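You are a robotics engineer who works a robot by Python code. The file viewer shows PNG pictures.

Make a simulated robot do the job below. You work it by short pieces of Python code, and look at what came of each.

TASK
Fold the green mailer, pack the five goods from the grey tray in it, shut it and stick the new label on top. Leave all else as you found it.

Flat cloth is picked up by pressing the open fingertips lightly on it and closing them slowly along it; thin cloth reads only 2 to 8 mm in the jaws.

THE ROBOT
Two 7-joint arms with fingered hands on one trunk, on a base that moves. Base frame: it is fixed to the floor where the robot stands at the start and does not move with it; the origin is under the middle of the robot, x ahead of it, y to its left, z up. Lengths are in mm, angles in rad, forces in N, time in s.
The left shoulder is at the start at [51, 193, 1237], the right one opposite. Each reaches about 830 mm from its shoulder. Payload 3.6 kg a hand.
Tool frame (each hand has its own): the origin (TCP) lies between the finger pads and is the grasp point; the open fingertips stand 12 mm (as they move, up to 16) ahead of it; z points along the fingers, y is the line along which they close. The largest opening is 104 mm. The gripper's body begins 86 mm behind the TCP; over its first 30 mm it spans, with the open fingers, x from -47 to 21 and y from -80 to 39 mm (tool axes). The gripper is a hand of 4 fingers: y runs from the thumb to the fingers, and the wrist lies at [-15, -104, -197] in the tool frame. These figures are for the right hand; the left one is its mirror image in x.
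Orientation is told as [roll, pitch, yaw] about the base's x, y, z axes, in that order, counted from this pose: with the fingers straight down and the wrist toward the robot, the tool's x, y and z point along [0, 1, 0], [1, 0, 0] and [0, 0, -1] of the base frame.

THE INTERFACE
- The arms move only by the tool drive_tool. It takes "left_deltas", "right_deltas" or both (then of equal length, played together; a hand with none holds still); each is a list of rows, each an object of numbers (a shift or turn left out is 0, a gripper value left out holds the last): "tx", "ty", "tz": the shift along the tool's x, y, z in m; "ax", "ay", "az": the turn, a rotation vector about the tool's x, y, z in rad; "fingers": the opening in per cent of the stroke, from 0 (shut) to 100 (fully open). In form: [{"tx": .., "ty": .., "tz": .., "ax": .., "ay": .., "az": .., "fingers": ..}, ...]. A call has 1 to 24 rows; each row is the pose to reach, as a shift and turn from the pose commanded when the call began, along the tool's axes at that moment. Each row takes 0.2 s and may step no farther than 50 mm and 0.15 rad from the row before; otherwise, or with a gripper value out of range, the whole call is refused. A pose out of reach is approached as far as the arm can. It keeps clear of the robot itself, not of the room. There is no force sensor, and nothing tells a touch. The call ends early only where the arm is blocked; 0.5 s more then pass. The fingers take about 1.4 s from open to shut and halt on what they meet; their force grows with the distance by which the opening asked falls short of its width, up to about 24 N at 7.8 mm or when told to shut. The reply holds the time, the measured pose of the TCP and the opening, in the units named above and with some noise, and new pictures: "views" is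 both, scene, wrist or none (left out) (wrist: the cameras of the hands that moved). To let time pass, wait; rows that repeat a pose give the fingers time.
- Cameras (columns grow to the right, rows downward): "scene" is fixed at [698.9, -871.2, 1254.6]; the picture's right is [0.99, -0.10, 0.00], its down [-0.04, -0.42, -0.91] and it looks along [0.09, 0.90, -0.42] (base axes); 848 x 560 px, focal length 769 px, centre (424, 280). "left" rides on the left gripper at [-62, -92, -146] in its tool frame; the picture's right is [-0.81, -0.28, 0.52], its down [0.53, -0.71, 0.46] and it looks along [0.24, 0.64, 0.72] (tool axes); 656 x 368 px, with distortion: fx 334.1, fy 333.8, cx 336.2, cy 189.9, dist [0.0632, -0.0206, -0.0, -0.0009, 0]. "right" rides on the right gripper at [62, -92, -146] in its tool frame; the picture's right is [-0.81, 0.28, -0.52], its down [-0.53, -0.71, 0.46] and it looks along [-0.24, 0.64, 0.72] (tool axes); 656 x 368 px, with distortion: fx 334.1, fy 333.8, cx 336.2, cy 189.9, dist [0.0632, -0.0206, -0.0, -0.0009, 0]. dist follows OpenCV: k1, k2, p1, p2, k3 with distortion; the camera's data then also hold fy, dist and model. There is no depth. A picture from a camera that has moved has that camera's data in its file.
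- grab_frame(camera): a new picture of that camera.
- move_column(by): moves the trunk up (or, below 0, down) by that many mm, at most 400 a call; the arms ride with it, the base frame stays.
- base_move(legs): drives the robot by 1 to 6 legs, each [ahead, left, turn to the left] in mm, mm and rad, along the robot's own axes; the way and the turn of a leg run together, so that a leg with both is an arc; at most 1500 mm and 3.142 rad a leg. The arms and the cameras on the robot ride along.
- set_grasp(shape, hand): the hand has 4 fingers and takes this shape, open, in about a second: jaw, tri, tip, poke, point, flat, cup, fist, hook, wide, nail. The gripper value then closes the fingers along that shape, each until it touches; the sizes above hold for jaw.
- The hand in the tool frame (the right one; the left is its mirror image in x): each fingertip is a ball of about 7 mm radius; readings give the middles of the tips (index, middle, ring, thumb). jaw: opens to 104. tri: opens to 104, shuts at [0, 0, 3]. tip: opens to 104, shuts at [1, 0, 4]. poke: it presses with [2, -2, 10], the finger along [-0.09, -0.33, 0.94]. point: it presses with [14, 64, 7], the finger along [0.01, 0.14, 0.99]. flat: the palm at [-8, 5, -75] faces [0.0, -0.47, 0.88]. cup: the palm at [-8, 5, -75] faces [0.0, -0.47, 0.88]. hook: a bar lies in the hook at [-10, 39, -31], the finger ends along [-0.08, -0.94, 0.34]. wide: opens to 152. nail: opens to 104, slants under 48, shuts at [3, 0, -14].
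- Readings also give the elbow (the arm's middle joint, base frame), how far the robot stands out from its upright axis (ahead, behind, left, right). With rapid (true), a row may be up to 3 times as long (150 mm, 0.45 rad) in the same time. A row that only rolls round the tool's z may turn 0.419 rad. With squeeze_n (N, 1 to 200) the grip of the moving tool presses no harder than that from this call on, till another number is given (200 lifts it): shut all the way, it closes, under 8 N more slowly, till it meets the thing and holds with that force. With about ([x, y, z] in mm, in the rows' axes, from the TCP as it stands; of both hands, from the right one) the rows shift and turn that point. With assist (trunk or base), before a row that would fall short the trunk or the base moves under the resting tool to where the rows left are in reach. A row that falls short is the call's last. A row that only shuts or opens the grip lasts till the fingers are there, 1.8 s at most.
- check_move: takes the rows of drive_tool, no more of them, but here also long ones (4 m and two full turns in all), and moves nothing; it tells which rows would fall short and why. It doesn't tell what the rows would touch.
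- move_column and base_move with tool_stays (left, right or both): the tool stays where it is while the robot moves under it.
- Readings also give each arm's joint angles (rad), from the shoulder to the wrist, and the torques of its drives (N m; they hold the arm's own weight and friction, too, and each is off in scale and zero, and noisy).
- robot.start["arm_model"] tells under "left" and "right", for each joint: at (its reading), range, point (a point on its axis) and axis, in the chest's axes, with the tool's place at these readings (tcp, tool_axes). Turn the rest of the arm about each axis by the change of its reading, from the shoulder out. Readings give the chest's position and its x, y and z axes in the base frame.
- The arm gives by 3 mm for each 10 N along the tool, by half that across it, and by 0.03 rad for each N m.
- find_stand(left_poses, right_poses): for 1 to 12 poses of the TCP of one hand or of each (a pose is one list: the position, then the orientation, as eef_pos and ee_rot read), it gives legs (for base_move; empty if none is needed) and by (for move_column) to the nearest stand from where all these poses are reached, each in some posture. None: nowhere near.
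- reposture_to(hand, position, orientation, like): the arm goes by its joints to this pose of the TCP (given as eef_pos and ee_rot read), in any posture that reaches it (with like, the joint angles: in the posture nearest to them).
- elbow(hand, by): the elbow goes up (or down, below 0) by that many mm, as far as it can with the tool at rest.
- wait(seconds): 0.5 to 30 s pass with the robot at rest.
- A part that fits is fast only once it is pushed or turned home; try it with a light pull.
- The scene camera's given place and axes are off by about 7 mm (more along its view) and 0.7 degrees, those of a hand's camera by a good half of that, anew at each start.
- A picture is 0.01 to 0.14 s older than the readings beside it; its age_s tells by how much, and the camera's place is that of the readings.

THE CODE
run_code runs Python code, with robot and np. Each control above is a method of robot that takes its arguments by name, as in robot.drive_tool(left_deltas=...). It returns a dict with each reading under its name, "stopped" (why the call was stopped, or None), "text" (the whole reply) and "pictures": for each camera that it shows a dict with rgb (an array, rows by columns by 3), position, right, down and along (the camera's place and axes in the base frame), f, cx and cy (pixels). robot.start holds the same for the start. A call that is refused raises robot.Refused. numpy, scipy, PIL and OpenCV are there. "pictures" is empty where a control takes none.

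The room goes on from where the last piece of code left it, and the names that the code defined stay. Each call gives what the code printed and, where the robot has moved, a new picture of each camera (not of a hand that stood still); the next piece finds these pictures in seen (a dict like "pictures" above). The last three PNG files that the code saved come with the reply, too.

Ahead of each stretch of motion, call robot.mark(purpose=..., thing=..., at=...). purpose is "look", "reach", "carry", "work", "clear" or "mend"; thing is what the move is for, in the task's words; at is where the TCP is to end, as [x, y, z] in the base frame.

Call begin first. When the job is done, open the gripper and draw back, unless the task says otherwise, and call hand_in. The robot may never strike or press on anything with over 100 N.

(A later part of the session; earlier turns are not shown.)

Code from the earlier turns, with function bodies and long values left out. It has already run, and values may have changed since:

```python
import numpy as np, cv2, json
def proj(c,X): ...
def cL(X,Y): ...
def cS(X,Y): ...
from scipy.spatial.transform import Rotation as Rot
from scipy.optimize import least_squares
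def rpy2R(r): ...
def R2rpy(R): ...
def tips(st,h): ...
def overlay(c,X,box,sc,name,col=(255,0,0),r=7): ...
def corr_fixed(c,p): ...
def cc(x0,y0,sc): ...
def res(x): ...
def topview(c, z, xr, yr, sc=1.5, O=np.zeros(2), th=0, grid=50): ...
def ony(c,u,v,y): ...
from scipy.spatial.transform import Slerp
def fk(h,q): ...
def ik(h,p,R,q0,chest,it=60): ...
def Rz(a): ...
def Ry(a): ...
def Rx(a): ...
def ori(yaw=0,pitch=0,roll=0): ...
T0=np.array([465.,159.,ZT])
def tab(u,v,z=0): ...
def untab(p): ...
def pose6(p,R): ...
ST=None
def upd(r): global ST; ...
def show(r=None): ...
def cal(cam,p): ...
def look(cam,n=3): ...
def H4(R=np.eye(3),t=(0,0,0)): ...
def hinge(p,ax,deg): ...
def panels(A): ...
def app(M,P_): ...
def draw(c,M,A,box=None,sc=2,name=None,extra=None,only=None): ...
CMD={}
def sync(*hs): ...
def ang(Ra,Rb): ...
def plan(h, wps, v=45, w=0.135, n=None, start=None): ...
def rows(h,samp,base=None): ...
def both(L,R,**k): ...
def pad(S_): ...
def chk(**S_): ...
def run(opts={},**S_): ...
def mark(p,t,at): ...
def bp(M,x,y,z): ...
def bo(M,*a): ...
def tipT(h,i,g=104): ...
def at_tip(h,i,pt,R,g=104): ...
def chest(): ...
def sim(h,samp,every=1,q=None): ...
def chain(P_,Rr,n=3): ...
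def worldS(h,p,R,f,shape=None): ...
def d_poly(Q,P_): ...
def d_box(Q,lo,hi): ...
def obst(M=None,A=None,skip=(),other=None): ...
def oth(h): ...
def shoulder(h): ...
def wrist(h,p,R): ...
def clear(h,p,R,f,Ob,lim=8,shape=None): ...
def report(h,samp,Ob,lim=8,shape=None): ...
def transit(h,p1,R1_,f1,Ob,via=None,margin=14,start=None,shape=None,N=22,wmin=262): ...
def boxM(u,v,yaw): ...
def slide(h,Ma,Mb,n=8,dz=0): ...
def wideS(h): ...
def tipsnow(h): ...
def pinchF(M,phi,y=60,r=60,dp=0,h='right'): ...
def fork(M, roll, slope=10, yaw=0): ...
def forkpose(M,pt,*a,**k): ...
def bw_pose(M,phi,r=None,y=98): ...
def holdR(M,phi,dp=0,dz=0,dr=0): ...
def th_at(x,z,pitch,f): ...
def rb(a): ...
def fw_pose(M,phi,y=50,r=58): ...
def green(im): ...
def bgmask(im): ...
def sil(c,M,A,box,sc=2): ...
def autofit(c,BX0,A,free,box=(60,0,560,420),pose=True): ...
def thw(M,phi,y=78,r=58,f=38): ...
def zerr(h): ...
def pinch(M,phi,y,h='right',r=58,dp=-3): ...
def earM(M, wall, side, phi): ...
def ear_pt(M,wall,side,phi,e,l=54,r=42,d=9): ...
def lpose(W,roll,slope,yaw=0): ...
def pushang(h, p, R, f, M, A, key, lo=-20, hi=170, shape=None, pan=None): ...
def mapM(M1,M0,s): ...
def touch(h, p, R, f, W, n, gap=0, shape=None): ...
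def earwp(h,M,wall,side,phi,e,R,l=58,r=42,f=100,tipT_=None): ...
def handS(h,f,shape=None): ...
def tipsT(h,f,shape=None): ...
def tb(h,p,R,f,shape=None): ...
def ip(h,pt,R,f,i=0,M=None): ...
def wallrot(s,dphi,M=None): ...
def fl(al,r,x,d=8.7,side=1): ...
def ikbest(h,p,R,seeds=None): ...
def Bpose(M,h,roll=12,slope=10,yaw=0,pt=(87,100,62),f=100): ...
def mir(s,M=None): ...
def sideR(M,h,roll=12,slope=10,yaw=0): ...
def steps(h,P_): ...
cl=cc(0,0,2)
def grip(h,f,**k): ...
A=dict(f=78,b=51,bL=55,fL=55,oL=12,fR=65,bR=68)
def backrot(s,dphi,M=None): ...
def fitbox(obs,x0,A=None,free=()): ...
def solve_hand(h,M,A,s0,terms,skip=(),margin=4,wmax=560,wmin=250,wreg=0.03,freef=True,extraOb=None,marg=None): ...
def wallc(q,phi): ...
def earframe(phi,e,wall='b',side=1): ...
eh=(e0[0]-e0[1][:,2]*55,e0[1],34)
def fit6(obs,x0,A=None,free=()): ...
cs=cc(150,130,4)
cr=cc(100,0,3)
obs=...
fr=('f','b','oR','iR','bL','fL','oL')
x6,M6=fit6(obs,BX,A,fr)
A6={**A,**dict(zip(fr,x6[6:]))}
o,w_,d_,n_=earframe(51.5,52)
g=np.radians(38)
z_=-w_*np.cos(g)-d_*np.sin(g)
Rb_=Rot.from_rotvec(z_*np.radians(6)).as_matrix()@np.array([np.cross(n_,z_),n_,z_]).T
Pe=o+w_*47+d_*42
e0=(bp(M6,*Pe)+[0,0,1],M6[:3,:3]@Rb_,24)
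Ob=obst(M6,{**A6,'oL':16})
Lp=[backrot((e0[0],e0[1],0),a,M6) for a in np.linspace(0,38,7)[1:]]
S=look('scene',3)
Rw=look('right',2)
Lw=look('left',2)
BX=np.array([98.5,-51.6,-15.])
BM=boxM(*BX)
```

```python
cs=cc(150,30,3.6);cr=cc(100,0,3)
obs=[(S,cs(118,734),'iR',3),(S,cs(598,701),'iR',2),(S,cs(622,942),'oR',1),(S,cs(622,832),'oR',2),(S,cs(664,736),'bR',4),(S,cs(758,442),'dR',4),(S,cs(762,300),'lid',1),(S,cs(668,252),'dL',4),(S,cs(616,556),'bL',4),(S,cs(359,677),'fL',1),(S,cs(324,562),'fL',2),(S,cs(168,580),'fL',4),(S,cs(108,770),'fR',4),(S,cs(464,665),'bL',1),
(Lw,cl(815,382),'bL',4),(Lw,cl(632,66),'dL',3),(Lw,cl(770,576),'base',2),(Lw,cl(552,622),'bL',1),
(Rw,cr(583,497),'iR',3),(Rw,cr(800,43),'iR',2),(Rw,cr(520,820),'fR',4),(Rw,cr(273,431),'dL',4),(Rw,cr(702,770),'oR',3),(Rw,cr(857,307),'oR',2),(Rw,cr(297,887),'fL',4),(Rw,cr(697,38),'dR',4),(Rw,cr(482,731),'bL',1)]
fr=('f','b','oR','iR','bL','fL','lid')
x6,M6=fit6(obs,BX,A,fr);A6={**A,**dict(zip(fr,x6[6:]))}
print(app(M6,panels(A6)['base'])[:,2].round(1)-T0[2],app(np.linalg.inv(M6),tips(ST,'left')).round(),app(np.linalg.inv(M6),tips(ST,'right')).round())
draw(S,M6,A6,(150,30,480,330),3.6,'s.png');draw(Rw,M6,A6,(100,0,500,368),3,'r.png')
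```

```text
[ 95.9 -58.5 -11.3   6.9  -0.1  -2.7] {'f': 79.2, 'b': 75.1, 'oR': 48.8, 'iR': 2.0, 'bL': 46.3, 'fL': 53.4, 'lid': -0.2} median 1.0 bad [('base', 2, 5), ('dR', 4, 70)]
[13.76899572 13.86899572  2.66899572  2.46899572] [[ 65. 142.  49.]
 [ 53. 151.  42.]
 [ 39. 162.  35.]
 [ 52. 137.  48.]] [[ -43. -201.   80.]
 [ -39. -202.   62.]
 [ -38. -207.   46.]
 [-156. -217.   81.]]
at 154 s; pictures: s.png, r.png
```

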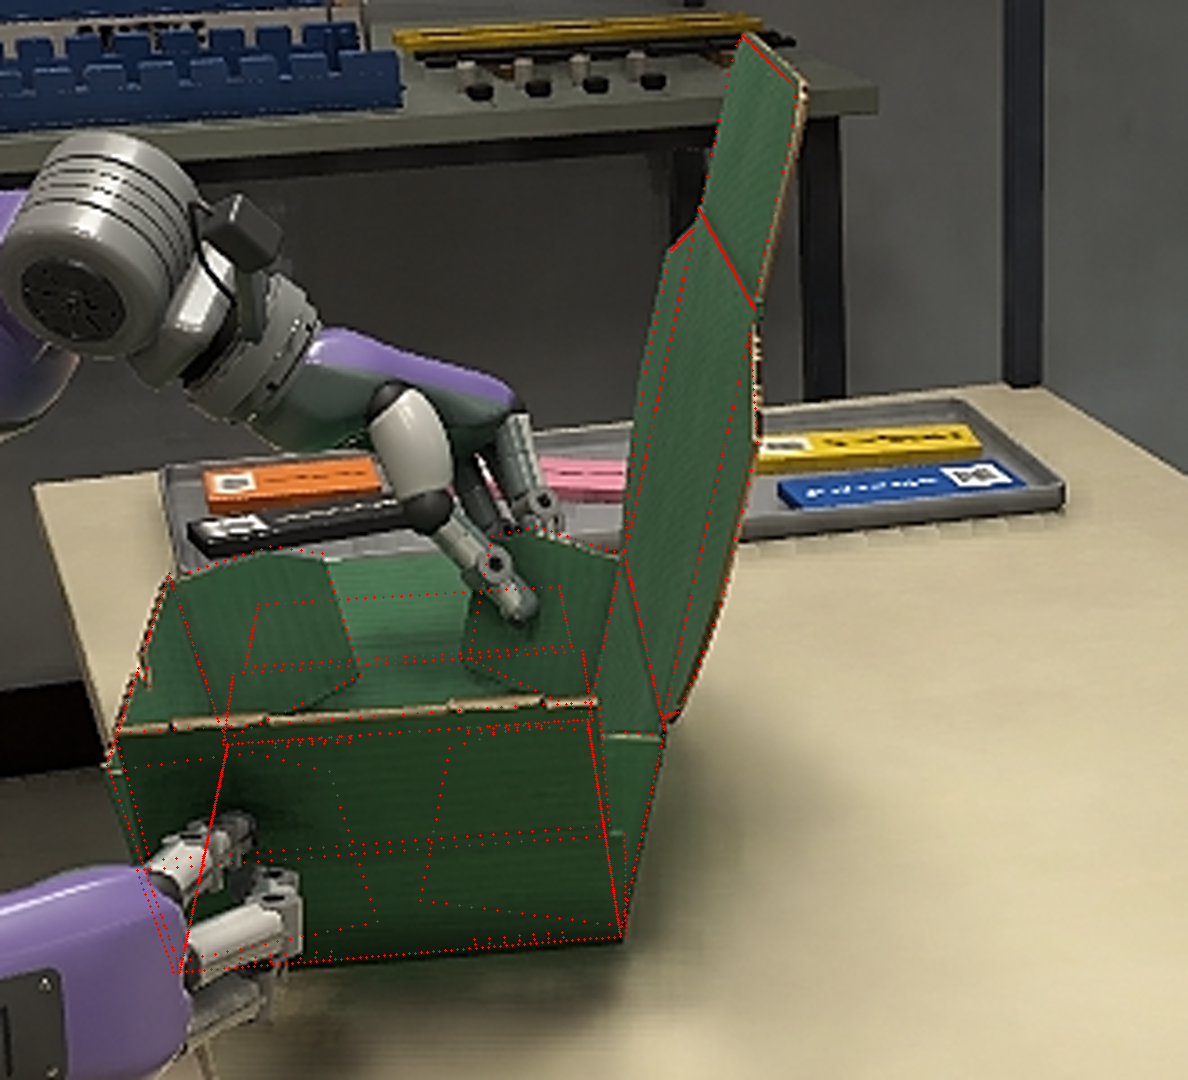

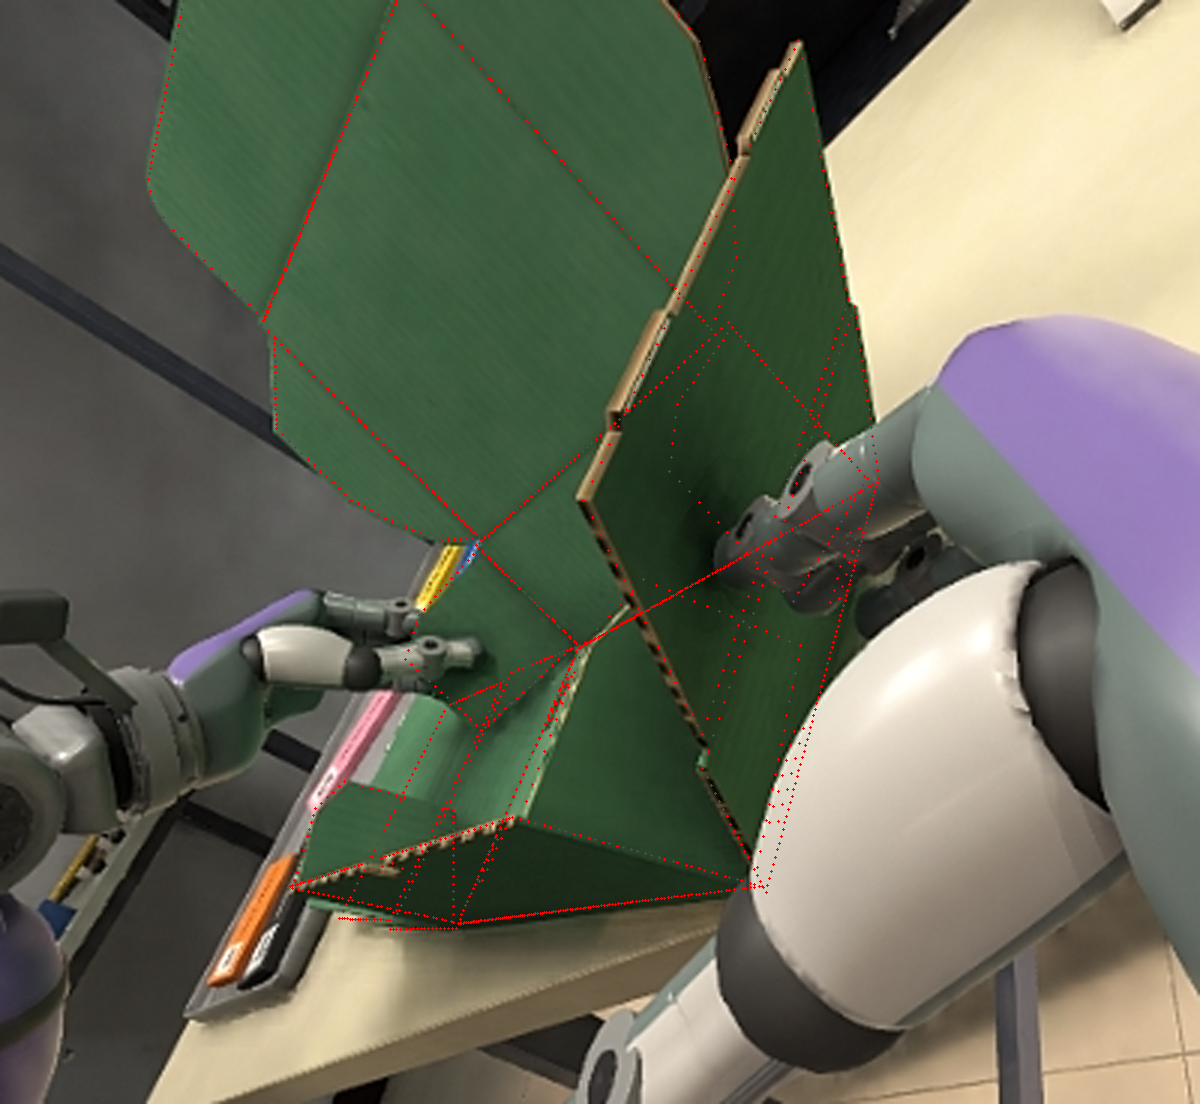

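```python
BX=np.array([95.9,-58.5,-11.3]);BM=boxM(*BX);Mi=np.linalg.inv(BM)
pL,RL=CMD['left']
s=backrot((pL,RL,0),12);s=(s[0]+[0,0,0.5],s[1],0)
print(app(Mi,pL).round(1),app(Mi,s[0]).round(1))
Lp=plan('left',[s],n=4)
Rs0=ip('right',fl(44,138,-18,side=-1),sideR(BM,'right',0,6,-4),100)
Rp=plan('right',[ip('right',fl(46,122,-34,side=-1),sideR(BM,'right',3,7,-5),100),Rs0],n=4)
print(tb('right',*CMD['right'],100),[tb('right',*w)[0] for w in Rp])
mark('work','mailer: back wall upright',s[0])
run(left=Lp,right=Rp)
S=look('scene',3);Rw=look('right',2);Lw=look('left',2)
A.update(f=80,b=86,oR=44,iR=1,bL=48,fL=54,oL=5,bR=85,fR=82)
draw(S,BM,A,(150,30,480,330),3.6,'s.png');draw(Lw,BM,A,(0,0,656,368),2,'l.png');draw(Rw,BM,A,(100,0,500,368),3,'r.png')
```

```text
[[ 56.8 147.4  51.5]] [[ 46.6 147.4  46.9]]
[[-39, -193, 95], [-39, -195, 79], [-39, -201, 62], [-156, -210, 98]] [[-36, -202, 89], [-34, -211, 82], [-26, -218, 86], [-18, -225, 90]]
left err [-0.9 -1.3 -0.6] ang 0.009 gap 0.0 q [ 0.84  0.54 -0.56  1.93  0.05 -1.01  1.55] elb [-238.  295.  102.]
right err [-0.  -1.7  0.4] ang 0.001 gap 102.8 q [ 0.02  0.71  0.26  1.9   2.28 -0.77 -0.09] elb [-440. -446.  136.]
at 155 s; pictures: scene, right, left, s.png, l.png, r.png
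```

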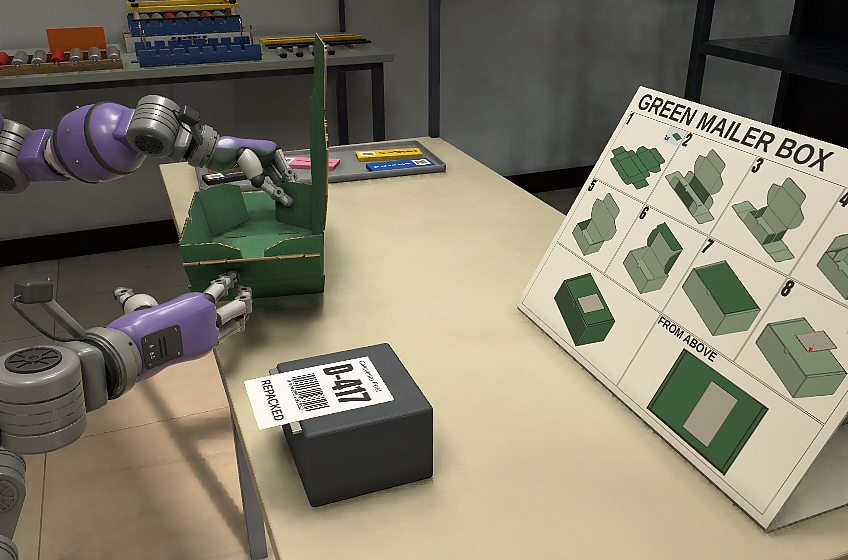

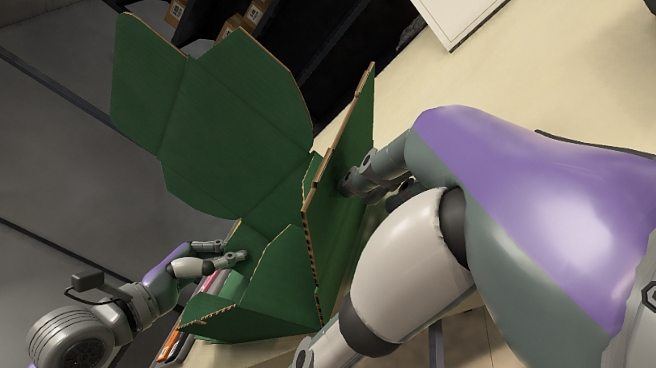

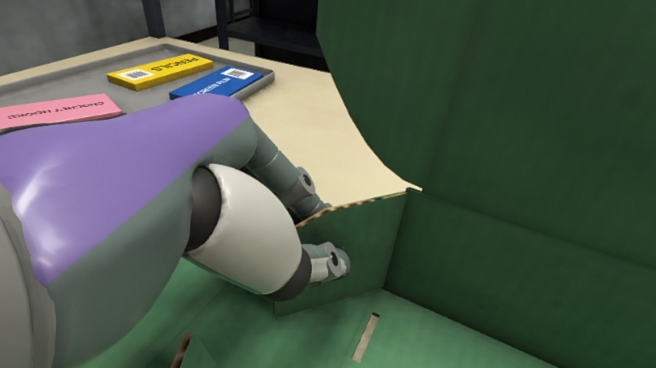

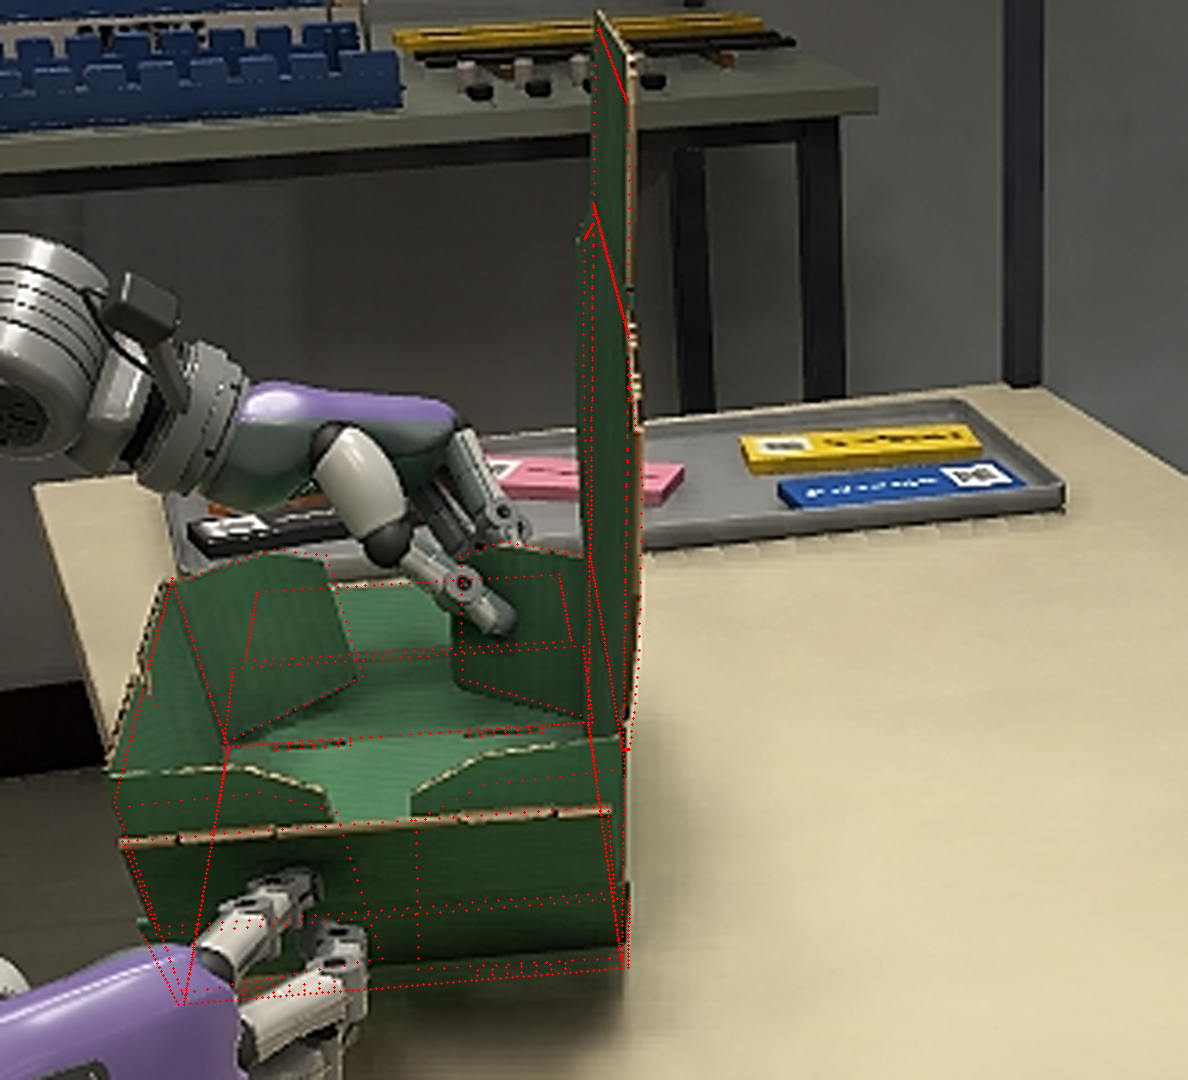

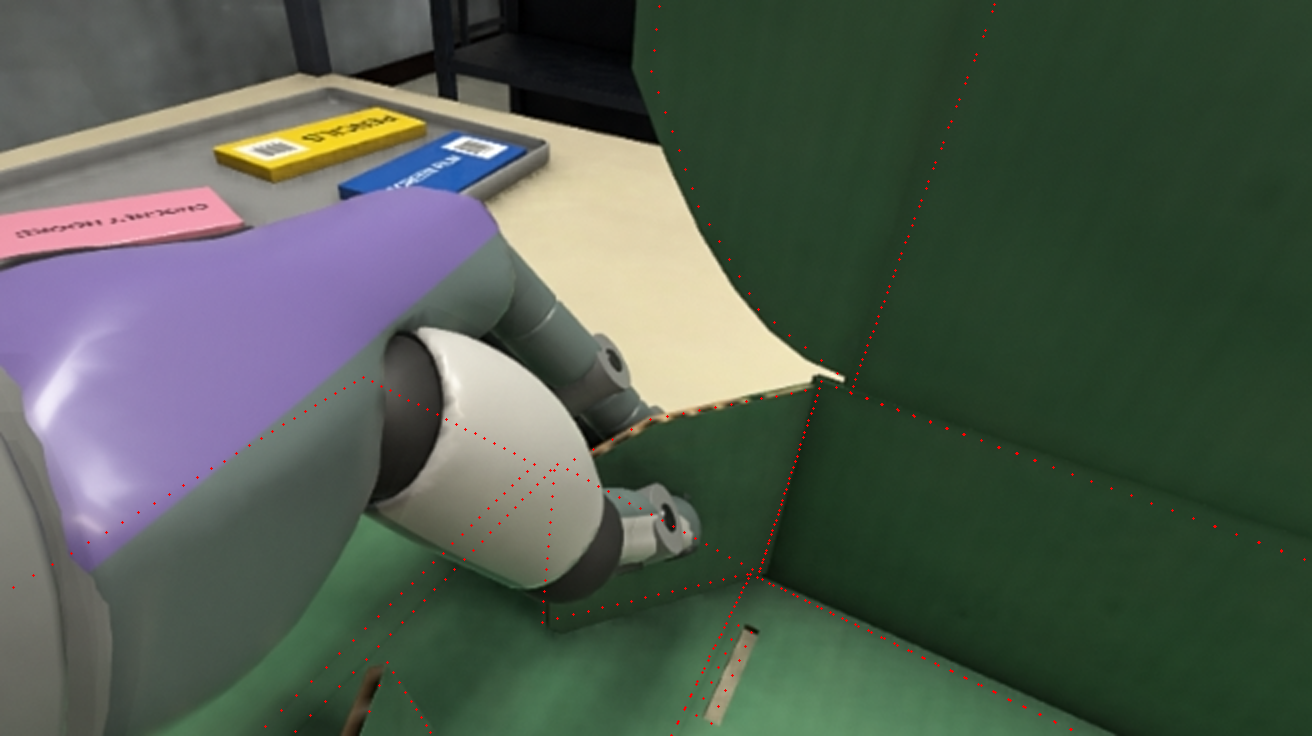

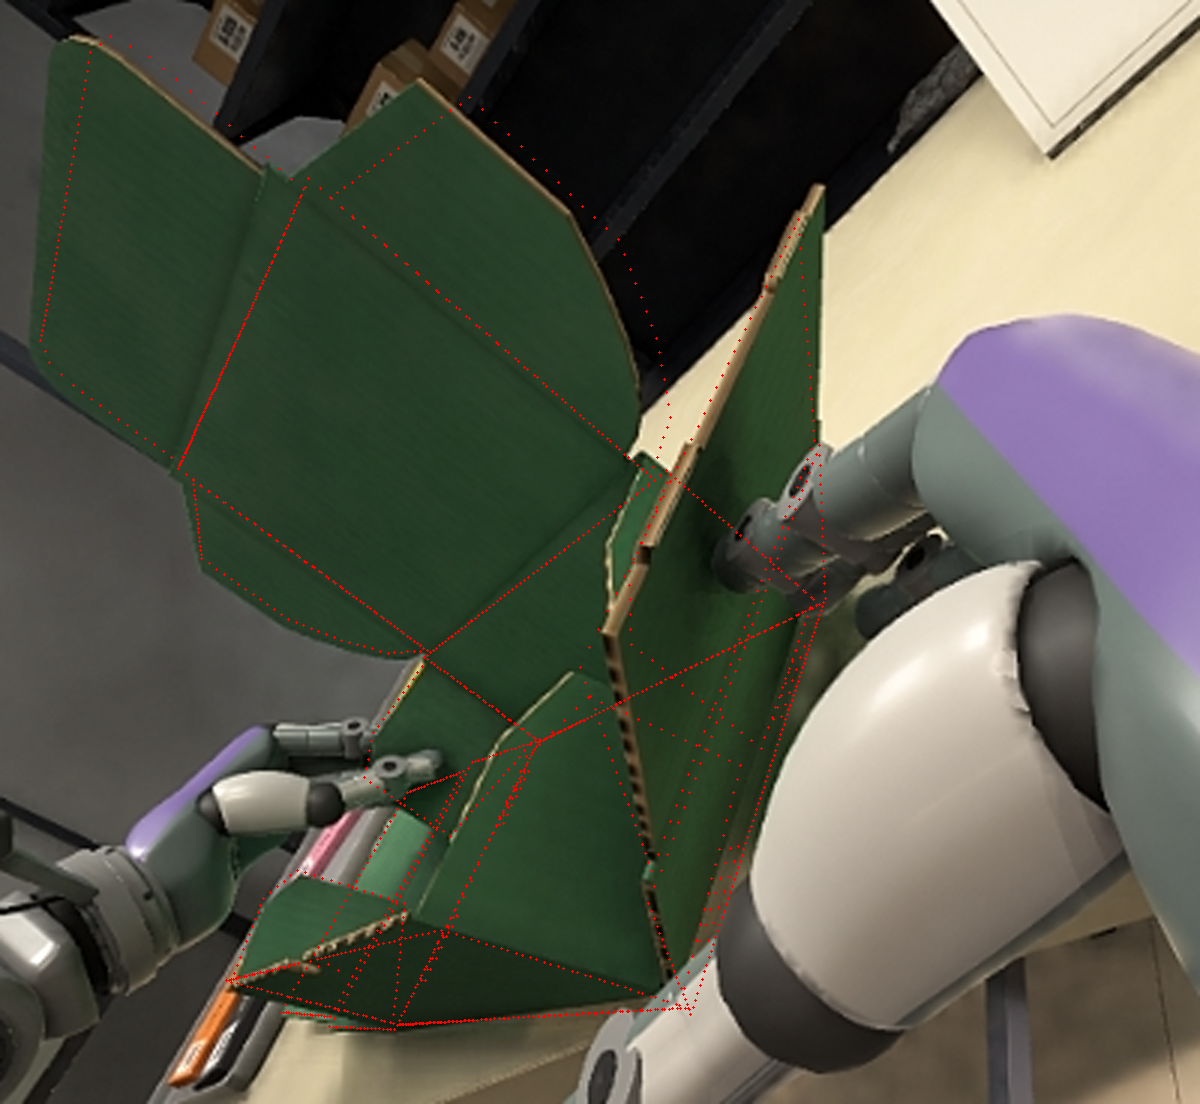

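```python
obs=[(S,cs(120,845),'iR',3),(S,cs(610,810),'iR',2),(S,cs(622,944),'oR',1),(S,cs(627,882),'oR',2),(S,cs(620,735),'bR',4),(S,cs(640,430),'dR',4),(S,cs(579,240),'dL',4),(S,cs(359,678),'fL',1),(S,cs(325,562),'fL',2),(S,cs(166,582),'fL',4),(S,cs(107,775),'fR',4),(S,cs(452,680),'bL',1),(S,cs(322,792),'fR',2),(S,cs(413,792),'bR',2),(S,cs(228,740),'base',3),
(Lw,cl(815,382),'bL',4),(Lw,cl(633,66),'dL',3),(Lw,cl(765,577),'base',2),(Lw,cl(552,627),'bL',1),
(Rw,cr(609,632),'iR',3),(Rw,cr(818,187),'iR',2),(Rw,cr(412,915),'fR',4),(Rw,cr(202,570),'dL',4),(Rw,cr(648,882),'oR',3),(Rw,cr(233,985),'fL',4),(Rw,cr(419,81),'dR',4),(Rw,cr(570,212),'dR',3),(Rw,cr(573,673),'fR',2),(Rw,cr(641,455),'bR',4),(Rw,cr(425,657),'bL',4)]
fr=('f','b','oR','iR','bL','fL','lid','fR','bR')
x6,M6=fit6(obs,BX,A,fr);A6={**A,**dict(zip(fr,x6[6:]))}
print(app(M6,panels(A6)['base'])[:,2].round(1)-T0[2],app(np.linalg.inv(M6),tips(ST,'left')).round(),app(np.linalg.inv(M6),tips(ST,'right')).round(),ST['left_joint torques'])
```

```text
[ 95.3 -61.  -10.9   6.6  -0.4  -2.5] {'f': 79.6, 'b': 85.9, 'oR': 36.6, 'iR': 1.8, 'bL': 47.3, 'fL': 55.0, 'lid': -0.4, 'fR': 71.3, 'bR': 81.9} median 1.3 bad [('base', 2, 4)]
[12.56899572 13.66899572  3.26899572  2.06899572] [[ 57. 145.  47.]
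 [ 46. 153.  37.]
 [ 35. 163.  28.]
 [ 43. 140.  43.]] [[ -24. -228.   74.]
 [ -19. -229.   57.]
 [ -17. -233.   40.]
 [-138. -237.   68.]] [8.4, 2.05, 3.51, 3.46, -0.21, 0.38, 0.01]
at 155 s; pictures: none, as the robot has not moved
```

```python
BX=np.array([95.3,-61,-10.9]);BM=boxM(*BX);Mi=np.linalg.inv(BM)
def innerframe(al,ro,side):
    # origin at the second bridge crease, direction along the panel, normal of its outer face
    a=np.radians(al);b=np.radians(al+ro/2);c=np.radians(al+ro)
    o=np.array([0,side*(120+78*np.cos(a)+6.5*np.cos(b)),78*np.sin(a)+6.5*np.sin(b)])
    return o,np.array([0,side*np.cos(c),np.sin(c)]),np.array([0,side*np.sin(c),-np.cos(c)])
def rollpose(h,M,A,al,ro,ri,Rn,f,x0=-10,thumb=None,other=None,freef=False,wreg=0.15,ti=None):
    side=-1 if h=='right' else 1;k='R' if side<0 else 'L'
    o,d,n=innerframe(al,ro,side);AA={**A,'o'+k:al,'i'+k:ro,'f'+k:max(A['f'+k],88 if al>70 else 0),'b'+k:max(A['b'+k],88 if al>70 else 0)}
    T=tipsT(h,f);i=int(np.argmin((T[:3]@(M[:3,:3].T@Rn).T)@n)) if ti is None else ti
    tgt=o+d*ri+n*8.7+[x0,0,0]
    s=(bp(M,*tgt)-Rn@T[i],Rn,f);a=np.radians(al);no=np.array([0,side*np.sin(a),-np.cos(a)]);oo=np.array([0,side*120,0])
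    def terms(Q,r,R,f_):
        P_=Q[[9,19,29]];dn=(P_-o)@n
        t=[(dn.min()-8.5)*2,((P_[i]-o)@d-ri)*.5,(P_[i][0]-x0)*.3]
        if thumb is not None: t+=[((Q[39]-oo)@no-9-thumb[0])*2,(Q[39][2]-thumb[1])*.15]
        return np.array(t)
    tch=[6,7,8,9,16,17,18,19,26,27,28,29]
    s,c=solve_hand(h,M,AA,s,terms,margin=5,wreg=wreg,freef=freef,marg=dict(touch={'i'+k:tch+([37,38,39] if ro>140 else []),'o'+k:[36,37,38,39]+(tch if ro>140 else []),'f'+k:tch+[36,37,38,39],'b'+k:tch+[36,37,38,39]}))
    print((al,ro),'c%.1f f%.0f'%(c,s[2]),tb(h,*s),clear(h,*s,obst(M,AA,other=other),6),'z',np.round((M[:3,:3].T@s[1])[:,2],2))
    return s
Ra_=CMD['right'][1];Rz_=bo(BM,90+4,0)@np.eye(3);Rz_=BM[:3,:3]@Ry(-12)@BM[:3,:3].T@Rz_
Rm_=BM[:3,:3]@Rx(28)@BM[:3,:3].T@Rz_
print(np.round(BM[:3,:3].T@Rz_,2),np.round(BM[:3,:3].T@Rm_,2),ang(Ra_,Rm_))
sl_=Slerp([0,1,1.3],Rot.from_matrix([Ra_,Rm_,Rz_]))
Ar={**A,'f':78,'b':86,'fR':72,'bR':82};ST_=[]
for al,ro,ri,t,f,th in ((53,1,54,.06,96,None),(63,4,54,.16,90,None),(75,22,54,.36,80,None),(85,42,54,.56,72,None),(90,62,54,.76,68,None),(90,84,53,.94,64,(6,48)),(90,104,51,1.06,58,(0,46)),(90,125,48,1.17,48,(0,42)),(90,145,45,1.25,34,(0,40)),(90,163,42,1.3,20,(0,40))):
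    ST_.append(rollpose('right',BM,Ar,al,ro,ri,sl_(t).as_matrix(),f,x0=np.interp(t,[0,1],[-18,-6]),thumb=th,other=oth('left'),freef=th is not None))
```

```text
[[-0.98 -0.07  0.21]
 [-0.07  1.   -0.  ]
 [-0.21 -0.01 -0.98]] [[-0.98 -0.07  0.21]
 [ 0.04  0.89  0.46]
 [-0.22  0.46 -0.86]] 1.9197517392121501
(53, 1) c0.0 f96 [[-17, -209, 106], [-15, -211, 89], [-12, -218, 73], [-130, -225, 91]] W396 iR:f0_9 0 z [-0.1   0.98 -0.16]
(63, 4) c0.0 f90 [[-16, -187, 122], [-11, -190, 106], [-6, -198, 91], [-118, -211, 92]] W396 iR:f0_9 0 z [-0.14  0.95 -0.26]
(75, 22) c0.0 f80 [[-14, -142, 136], [-4, -147, 123], [7, -155, 113], [-89, -184, 89]] W400 iR:f0_9 0 z [-0.17  0.87 -0.47]
(85, 42) c0.0 f72 [[-25, -95, 141], [-11, -99, 132], [3, -107, 127], [-71, -151, 87]] W389 iR:f1_9 0 z [-0.12  0.75 -0.65]
(90, 62) c0.0 f68 [[-25, -70, 119], [-9, -73, 116], [7, -79, 117], [-44, -137, 69]] W396 iR:f1_9 0 z [-0.    0.61 -0.79]
(90, 84) c0.6 f66 [[-7, -64, 97], [10, -65, 99], [26, -68, 104], [-2, -135, 53]] W419 iR:f0_9 0 z [ 0.15  0.54 -0.83]
(90, 104) c0.5 f54 [[-6, -63, 78], [11, -63, 81], [26, -64, 89], [5, -129, 51]] W408 bR:th_9 1, oR:th_9 0, iR:f0_9 0 z [ 0.2   0.41 -0.89]
(90, 125) c0.7 f44 [[-6, -70, 60], [11, -69, 64], [26, -69, 71], [4, -129, 48]] W397 bR:th_9 1, oR:th_9 0, iR:f0_9 0 z [ 0.2   0.24 -0.95]
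(90, 145) c0.4 f32 [[-6, -81, 48], [11, -80, 51], [26, -79, 58], [3, -129, 45]] W391 bR:th_9 1, oR:th_9 0, iR:f0_9 0 z [ 0.2   0.11 -0.97]
(90, 163) c0.2 f21 [[-6, -93, 41], [11, -92, 44], [26, -90, 52], [2, -129, 43]] W389 bR:th_9 2, oR:th_9 0, iR:f0_9 0 z [ 0.21  0.02 -0.98]
at 155 s; pictures: none, as the robot has not moved
```

```python
def roll2(h,M,A,s0,al,ro,ri,xf,th,zdir,other=None,fi=0,show=True):
    side=-1 if h=='right' else 1;k='R' if side<0 else 'L'
    o,d,n=innerframe(al,ro,side);AA={**A,'o'+k:al,'i'+k:ro,'f'+k:max(A['f'+k],89),'b'+k:max(A['b'+k],89)}
    a=np.radians(al);no=np.array([0,side*np.sin(a),-np.cos(a)]);do=np.array([0,side*np.cos(a),np.sin(a)]);oo=np.array([0,side*120,0])
    def terms(Q,r,R,f_):
        P_=Q[[9,19,29]];dn=(P_-o)@n
        return np.array([(dn.min()-8.5)*2,(dn[fi]-8.5)*.3,((P_[fi]-o)@d-ri)*.6,(P_[fi][0]-xf)*.25,((Q[39]-oo)@no-9-th[2])*2,((Q[39]-oo)@do-th[1])*.6,(Q[39][0]-th[0])*.6,(R[0,2]-zdir)*25])
    tch=[6,7,8,9,16,17,18,19,26,27,28,29]
    s,c=solve_hand(h,M,AA,s0,terms,margin=5,wreg=0.01,marg=dict(table=10,printer=8,touch={'i'+k:tch+([37,38,39] if ro>140 else []),'o'+k:[36,37,38,39]+(tch if ro>140 else []),'f'+k:tch+[36,37,38,39],'b'+k:tch+[36,37,38,39]}))
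    if show: print((al,ro),'c%.1f f%.0f'%(c,s[2]),tb(h,*s),clear(h,*s,obst(M,AA,other=other,skip=('f'+k,'b'+k)),12),'z',np.round((M[:3,:3].T@s[1])[:,2],2),'da %.2f'%ang(s[1],s0[1]))
    return s
s=(*CMD['right'],100);ST_=[]
for al,ro,ri,xf,th,zd in ((52,2,50,0,(-100,75,18),.1),(62,10,48,22,(-64,63,0),.28),(76,16,50,22,(-60,62,0),.25),(89,24,52,22,(-57,61,0),.2),(90,46,53,10,(-54,59,0),.2),(90,68,52,-10,(-51,56,0),.2),(90,90,51,-32,(-48,53,0),.2),(90,113,49,-47,(-45,51,0),.2),(90,137,46,-52,(-43,49,0),.2),(90,160,43,-52,(-43,47,0),.2)):
    s=roll2('right',BM,Ar,s,al,ro,ri,xf,th,zd,other=oth('left'));ST_.append(s)
Rp=plan('right',ST_,v=22,w=.12);print(len(Rp));chk(right=Rp);sim('right',Rp,3)
```

```text
(52, 2) c0.3 f100 [[1, -208, 102], [9, -206, 88], [17, -209, 72], [-100, -188, 43]] W478 table:palm 10, iR:f0_9 0 z [0.12 0.98 0.16] da 0.58
(62, 10) c2.2 f100 [[29, -182, 119], [38, -185, 105], [46, -191, 91], [-65, -157, 51]] W431 oR:th_9 0, iR:f0_9 0 z [ 0.28  0.96 -0.01] da 0.25
(76, 16) c2.7 f100 [[30, -146, 134], [40, -152, 121], [49, -161, 109], [-61, -143, 57]] W392 oR:th_9 0, iR:f0_9 0 z [ 0.25  0.94 -0.24] da 0.27
(89, 24) c2.7 f100 [[30, -107, 137], [41, -115, 126], [50, -126, 117], [-58, -130, 60]] W359 oR:th_9 0, iR:f0_9 0 z [ 0.2   0.86 -0.47] da 0.26
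(90, 46) c12.0 f100 [[26, -83, 129], [38, -93, 121], [48, -106, 116], [-57, -129, 57]] W327 oR:th_9 0, iR:f0_9 0 z [ 0.2   0.72 -0.66] da 0.27
(90, 68) c49.5 f100 [[23, -67, 115], [35, -77, 109], [46, -90, 106], [-57, -129, 51]] W315 oR:th_9 1, iR:f1_9 1 z [ 0.17  0.6  -0.78] da 0.19
(90, 90) c129.4 f100 [[21, -57, 99], [34, -67, 93], [46, -80, 92], [-57, -130, 46]] W323 oR:th_9 1, iR:f2_9 1 z [ 0.09  0.53 -0.84] da 0.12
(90, 113) c232.0 f100 [[27, -55, 81], [38, -66, 77], [50, -79, 76], [-58, -130, 44]] W308 oR:th_9 1, iR:f2_9 1 z [ 0.07  0.39 -0.92] da 0.17
(90, 137) c317.6 f100 [[34, -58, 67], [44, -71, 63], [55, -85, 62], [-58, -130, 43]] W309 oR:th_9 2, iR:f2_9 1 z [ 0.02  0.32 -0.95] da 0.13
(90, 160) c394.4 f100 [[39, -66, 57], [49, -80, 53], [58, -94, 55], [-59, -131, 43]] W299 oR:th_5 1, iR:f2_9 2 z [ 0.02  0.2  -0.98] da 0.16
21
21 rows: every row is in reach
right fingertips at the last pose, as now bent (base frame): [[615.0, 60.0, 856.0], [629.0, 49.0, 854.0], [640.0, 35.0, 855.0], [526.0, -11.0, 844.0]]
  1 [ 0.11  0.47  0.34  1.86  2.13 -0.91 -0.1 ] e0 m0.65 j4 elb [-436. -386.   89.] wr [-153. -445.   69.]
  4 [ 0.32  0.08  0.49  1.67  2.09 -1.18 -0.43] e0 m0.48 j2 elb [-390. -274.   43.] wr [-138. -412.    2.]
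  7 [ 0.36 -0.01  0.46  1.72  2.01 -1.03 -0.64] e0 m0.39 j2 elb [-376. -243.   39.] wr [-118. -372.   12.]
  10 [ 0.34  0.15  0.29  1.91  1.78 -0.85 -0.58] e0 m0.55 j2 elb [-379. -291.   44.] wr [-100. -361.   76.]
  13 [ 0.39  0.36  0.11  2.04  1.45 -0.77 -0.36] e0 m0.47 j4 elb [-361. -349.   60.] wr [ -82. -342.  135.]
  16 [ 0.5   0.51 -0.05  2.12  1.12 -0.87 -0.15] e0 m0.39 j4 elb [-327. -387.   79.] wr [ -66. -315.  181.]
  19 [ 0.71  0.6  -0.26  2.12  0.85 -1.12  0.17] e0 m0.39 j4 elb [-274. -404.  100.] wr [ -41. -278.  215.]
  21 [ 0.85  0.62 -0.43  2.14  0.66 -1.3   0.42] e0 m0.38 j4 elb [-243. -408.  115.] wr [ -35. -246.  232.]
at 155 s; pictures: scene
```

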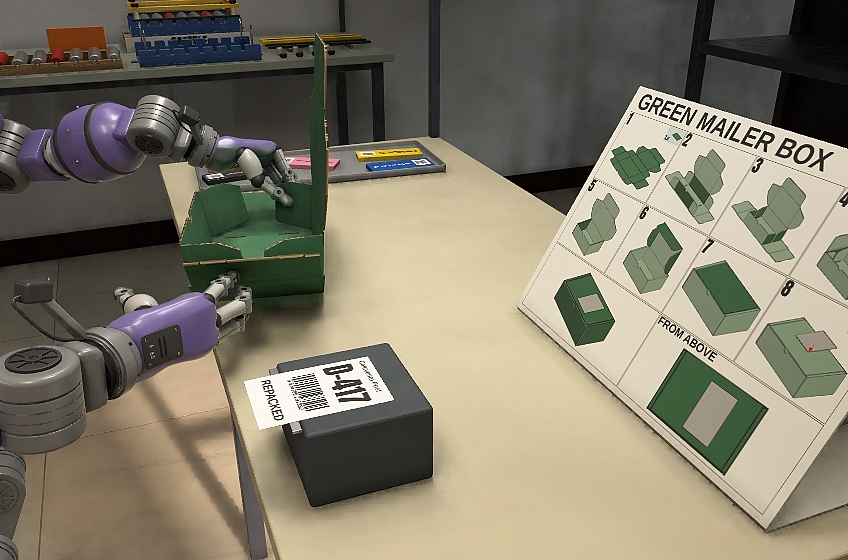

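```python
s=(*CMD['right'],100);ST_=[]
for al,ro,ri,xf,th,zd in ((54,3,51,2,(-100,72,32),.08),(66,14,49,18,(-64,64,0),.25),(78,18,51,18,(-60,62,0),.22),(89,24,52,16,(-57,61,0),.2),(90,46,53,2,(-54,59,0),.2),(90,68,52,-16,(-51,56,0),.2),(90,90,51,-35,(-48,53,0),.2),(90,113,49,-47,(-45,51,0),.2),(90,137,46,-52,(-43,49,0),.2),(90,160,43,-52,(-43,47,0),.2)):
    s=roll2('right',BM,Ar,(s[0],s[1],s[2]-4),al,ro,ri,xf,th,zd,other=oth('left'));ST_.append(s)
Rp=plan('right',ST_,v=22,w=.12);print(len(Rp));chk(right=Rp);sim('right',Rp,3)
```

```text
(54, 3) c1.6 f100 [[-4, -204, 106], [6, -204, 92], [16, -208, 78], [-99, -196, 35]] W478 iR:f0_9 0 z [0.08 1.   0.03] da 0.62
(66, 14) c0.0 f90 [[18, -171, 124], [28, -173, 111], [37, -180, 98], [-64, -154, 55]] W431 oR:th_9 0, iR:f0_9 0 z [ 0.25  0.97 -0.05] da 0.19
(78, 18) c0.0 f90 [[18, -140, 134], [29, -145, 122], [39, -154, 112], [-60, -142, 59]] W404 oR:th_9 0, iR:f0_9 0 z [ 0.22  0.95 -0.23] da 0.22
(89, 24) c0.0 f88 [[16, -108, 136], [28, -115, 126], [39, -126, 118], [-57, -130, 61]] W370 oR:th_9 0, iR:f0_9 0 z [ 0.2   0.88 -0.44] da 0.24
(90, 46) c0.0 f80 [[2, -85, 127], [15, -94, 120], [28, -105, 117], [-54, -129, 59]] W347 oR:th_9 0, iR:f0_9 0 z [ 0.2   0.75 -0.63] da 0.30
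(90, 68) c0.0 f69 [[-16, -71, 111], [-1, -79, 108], [13, -89, 109], [-51, -129, 56]] W339 oR:th_9 0, iR:f0_9 0 z [ 0.2   0.62 -0.76] da 0.29
(90, 90) c0.1 f59 [[-35, -64, 91], [-19, -69, 92], [-4, -76, 96], [-48, -129, 53]] W341 oR:th_9 0, iR:f0_9 0 z [ 0.2   0.48 -0.85] da 0.32
(90, 113) c0.0 f49 [[-47, -66, 70], [-30, -68, 73], [-15, -70, 80], [-45, -129, 51]] W343 oR:th_9 0, iR:f0_9 0 z [ 0.2   0.31 -0.93] da 0.30
(90, 137) c0.0 f37 [[-52, -76, 53], [-35, -76, 56], [-20, -75, 63], [-43, -129, 49]] W346 oR:th_9 0, iR:f0_9 0 z [ 0.2   0.13 -0.97] da 0.25
(90, 160) c1.0 f23 [[-53, -91, 43], [-36, -90, 47], [-21, -87, 54], [-43, -129, 46]] W347 oR:th_9 0, iR:f0_9 0 z [ 0.21  0.02 -0.98] da 0.13
25
25 rows: every row is in reach
right fingertips at the last pose, as now bent (base frame): [[523.0, 64.0, 843.0], [538.0, 72.0, 847.0], [553.0, 76.0, 854.0], [550.0, -47.0, 847.0]]
  1 [ 0.11  0.49  0.34  1.86  2.12 -0.92 -0.12] e0 m0.65 j4 elb [-434. -390.   91.] wr [-151. -448.   73.]
  4 [ 0.32  0.14  0.49  1.67  2.06 -1.21 -0.48] e0 m0.54 j2 elb [-387. -292.   45.] wr [-132. -427.   16.]
  7 [ 0.37  0.01  0.46  1.71  2.01 -1.11 -0.69] e0 m0.42 j2 elb [-371. -253.   39.] wr [-113. -382.   16.]
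  10 [ 0.36  0.14  0.3   1.88  1.82 -0.93 -0.67] e0 m0.55 j2 elb [-373. -289.   43.] wr [ -94. -362.   74.]
  13 [ 0.39  0.33  0.15  2.01  1.57 -0.86 -0.59] e0 m0.50 j4 elb [-361. -340.   56.] wr [ -81. -348.  128.]
  16 [ 0.46  0.48  0.03  2.07  1.44 -0.9  -0.63] e0 m0.45 j4 elb [-339. -380.   74.] wr [ -67. -336.  162.]
  19 [ 0.58  0.61 -0.11  2.07  1.41 -0.99 -0.75] e0 m0.45 j4 elb [-308. -412.   97.] wr [ -48. -324.  189.]
  22 [ 0.79  0.74 -0.33  2.06  1.36 -1.11 -0.79] e0 m0.46 j4 elb [-264. -438.  130.] wr [ -25. -300.  220.]
  25 [ 1.08  0.81 -0.66  2.04  1.27 -1.26 -0.73] e0 m0.48 j4 elb [-212. -449.  171.] wr [  -5. -261.  246.]
at 155 s; pictures: scene
```

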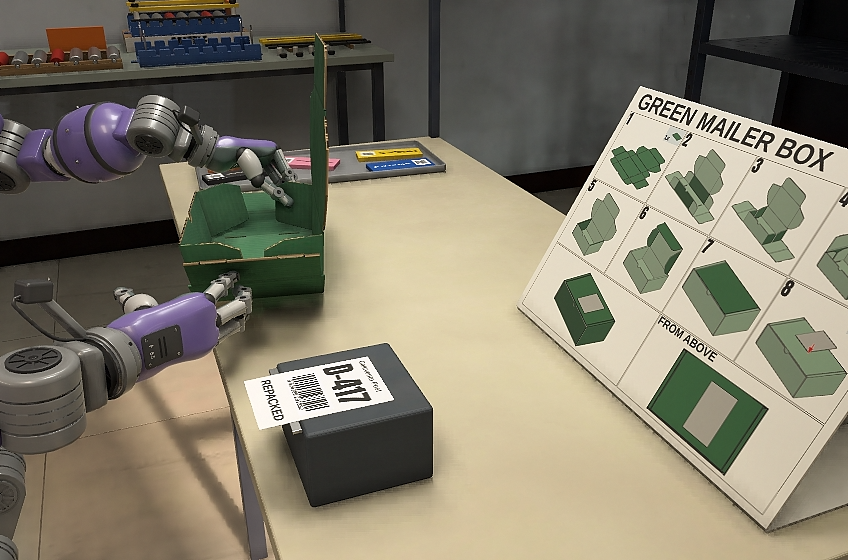

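```python
Rp=plan('right',ST_[:4],v=22,w=.12);print(steps('right',Rp))
Ob=obst()
print([clear('right',*w,Ob,14) for w in Rp])
mark('work','mailer: raise the right side',Rp[-1][0])
run(right=Rp)
S=look('scene',3);Rw=look('right',2);Lw=look('left',2)
A.update(f=78,b=86,oR=89,iR=24,fR=90,bR=90)
draw(S,BM,A,(150,30,480,330),3.6,'s.png');draw(Lw,BM,A,(0,0,656,368),2,'l.png');draw(Rw,BM,A,(0,0,656,368),2,'r.png')
```

```text
(np.float64(20.6), np.float64(0.113))
['W409 ', 'W422 ', 'W436 ', 'W452 ', 'W470 ', 'W468 ', 'W448 ', 'W430 ', 'W416 ', 'W402 ', 'W386 ', 'W370 ']
right err [ 0.4 -2.3 -0.9] ang 0.008 gap 88.0 q [ 0.34  0.48  0.05  1.96  1.87 -0.62 -0.67] elb [-372. -379.   74.]
at 158 s; pictures: scene, right, s.png, l.png, r.png
```

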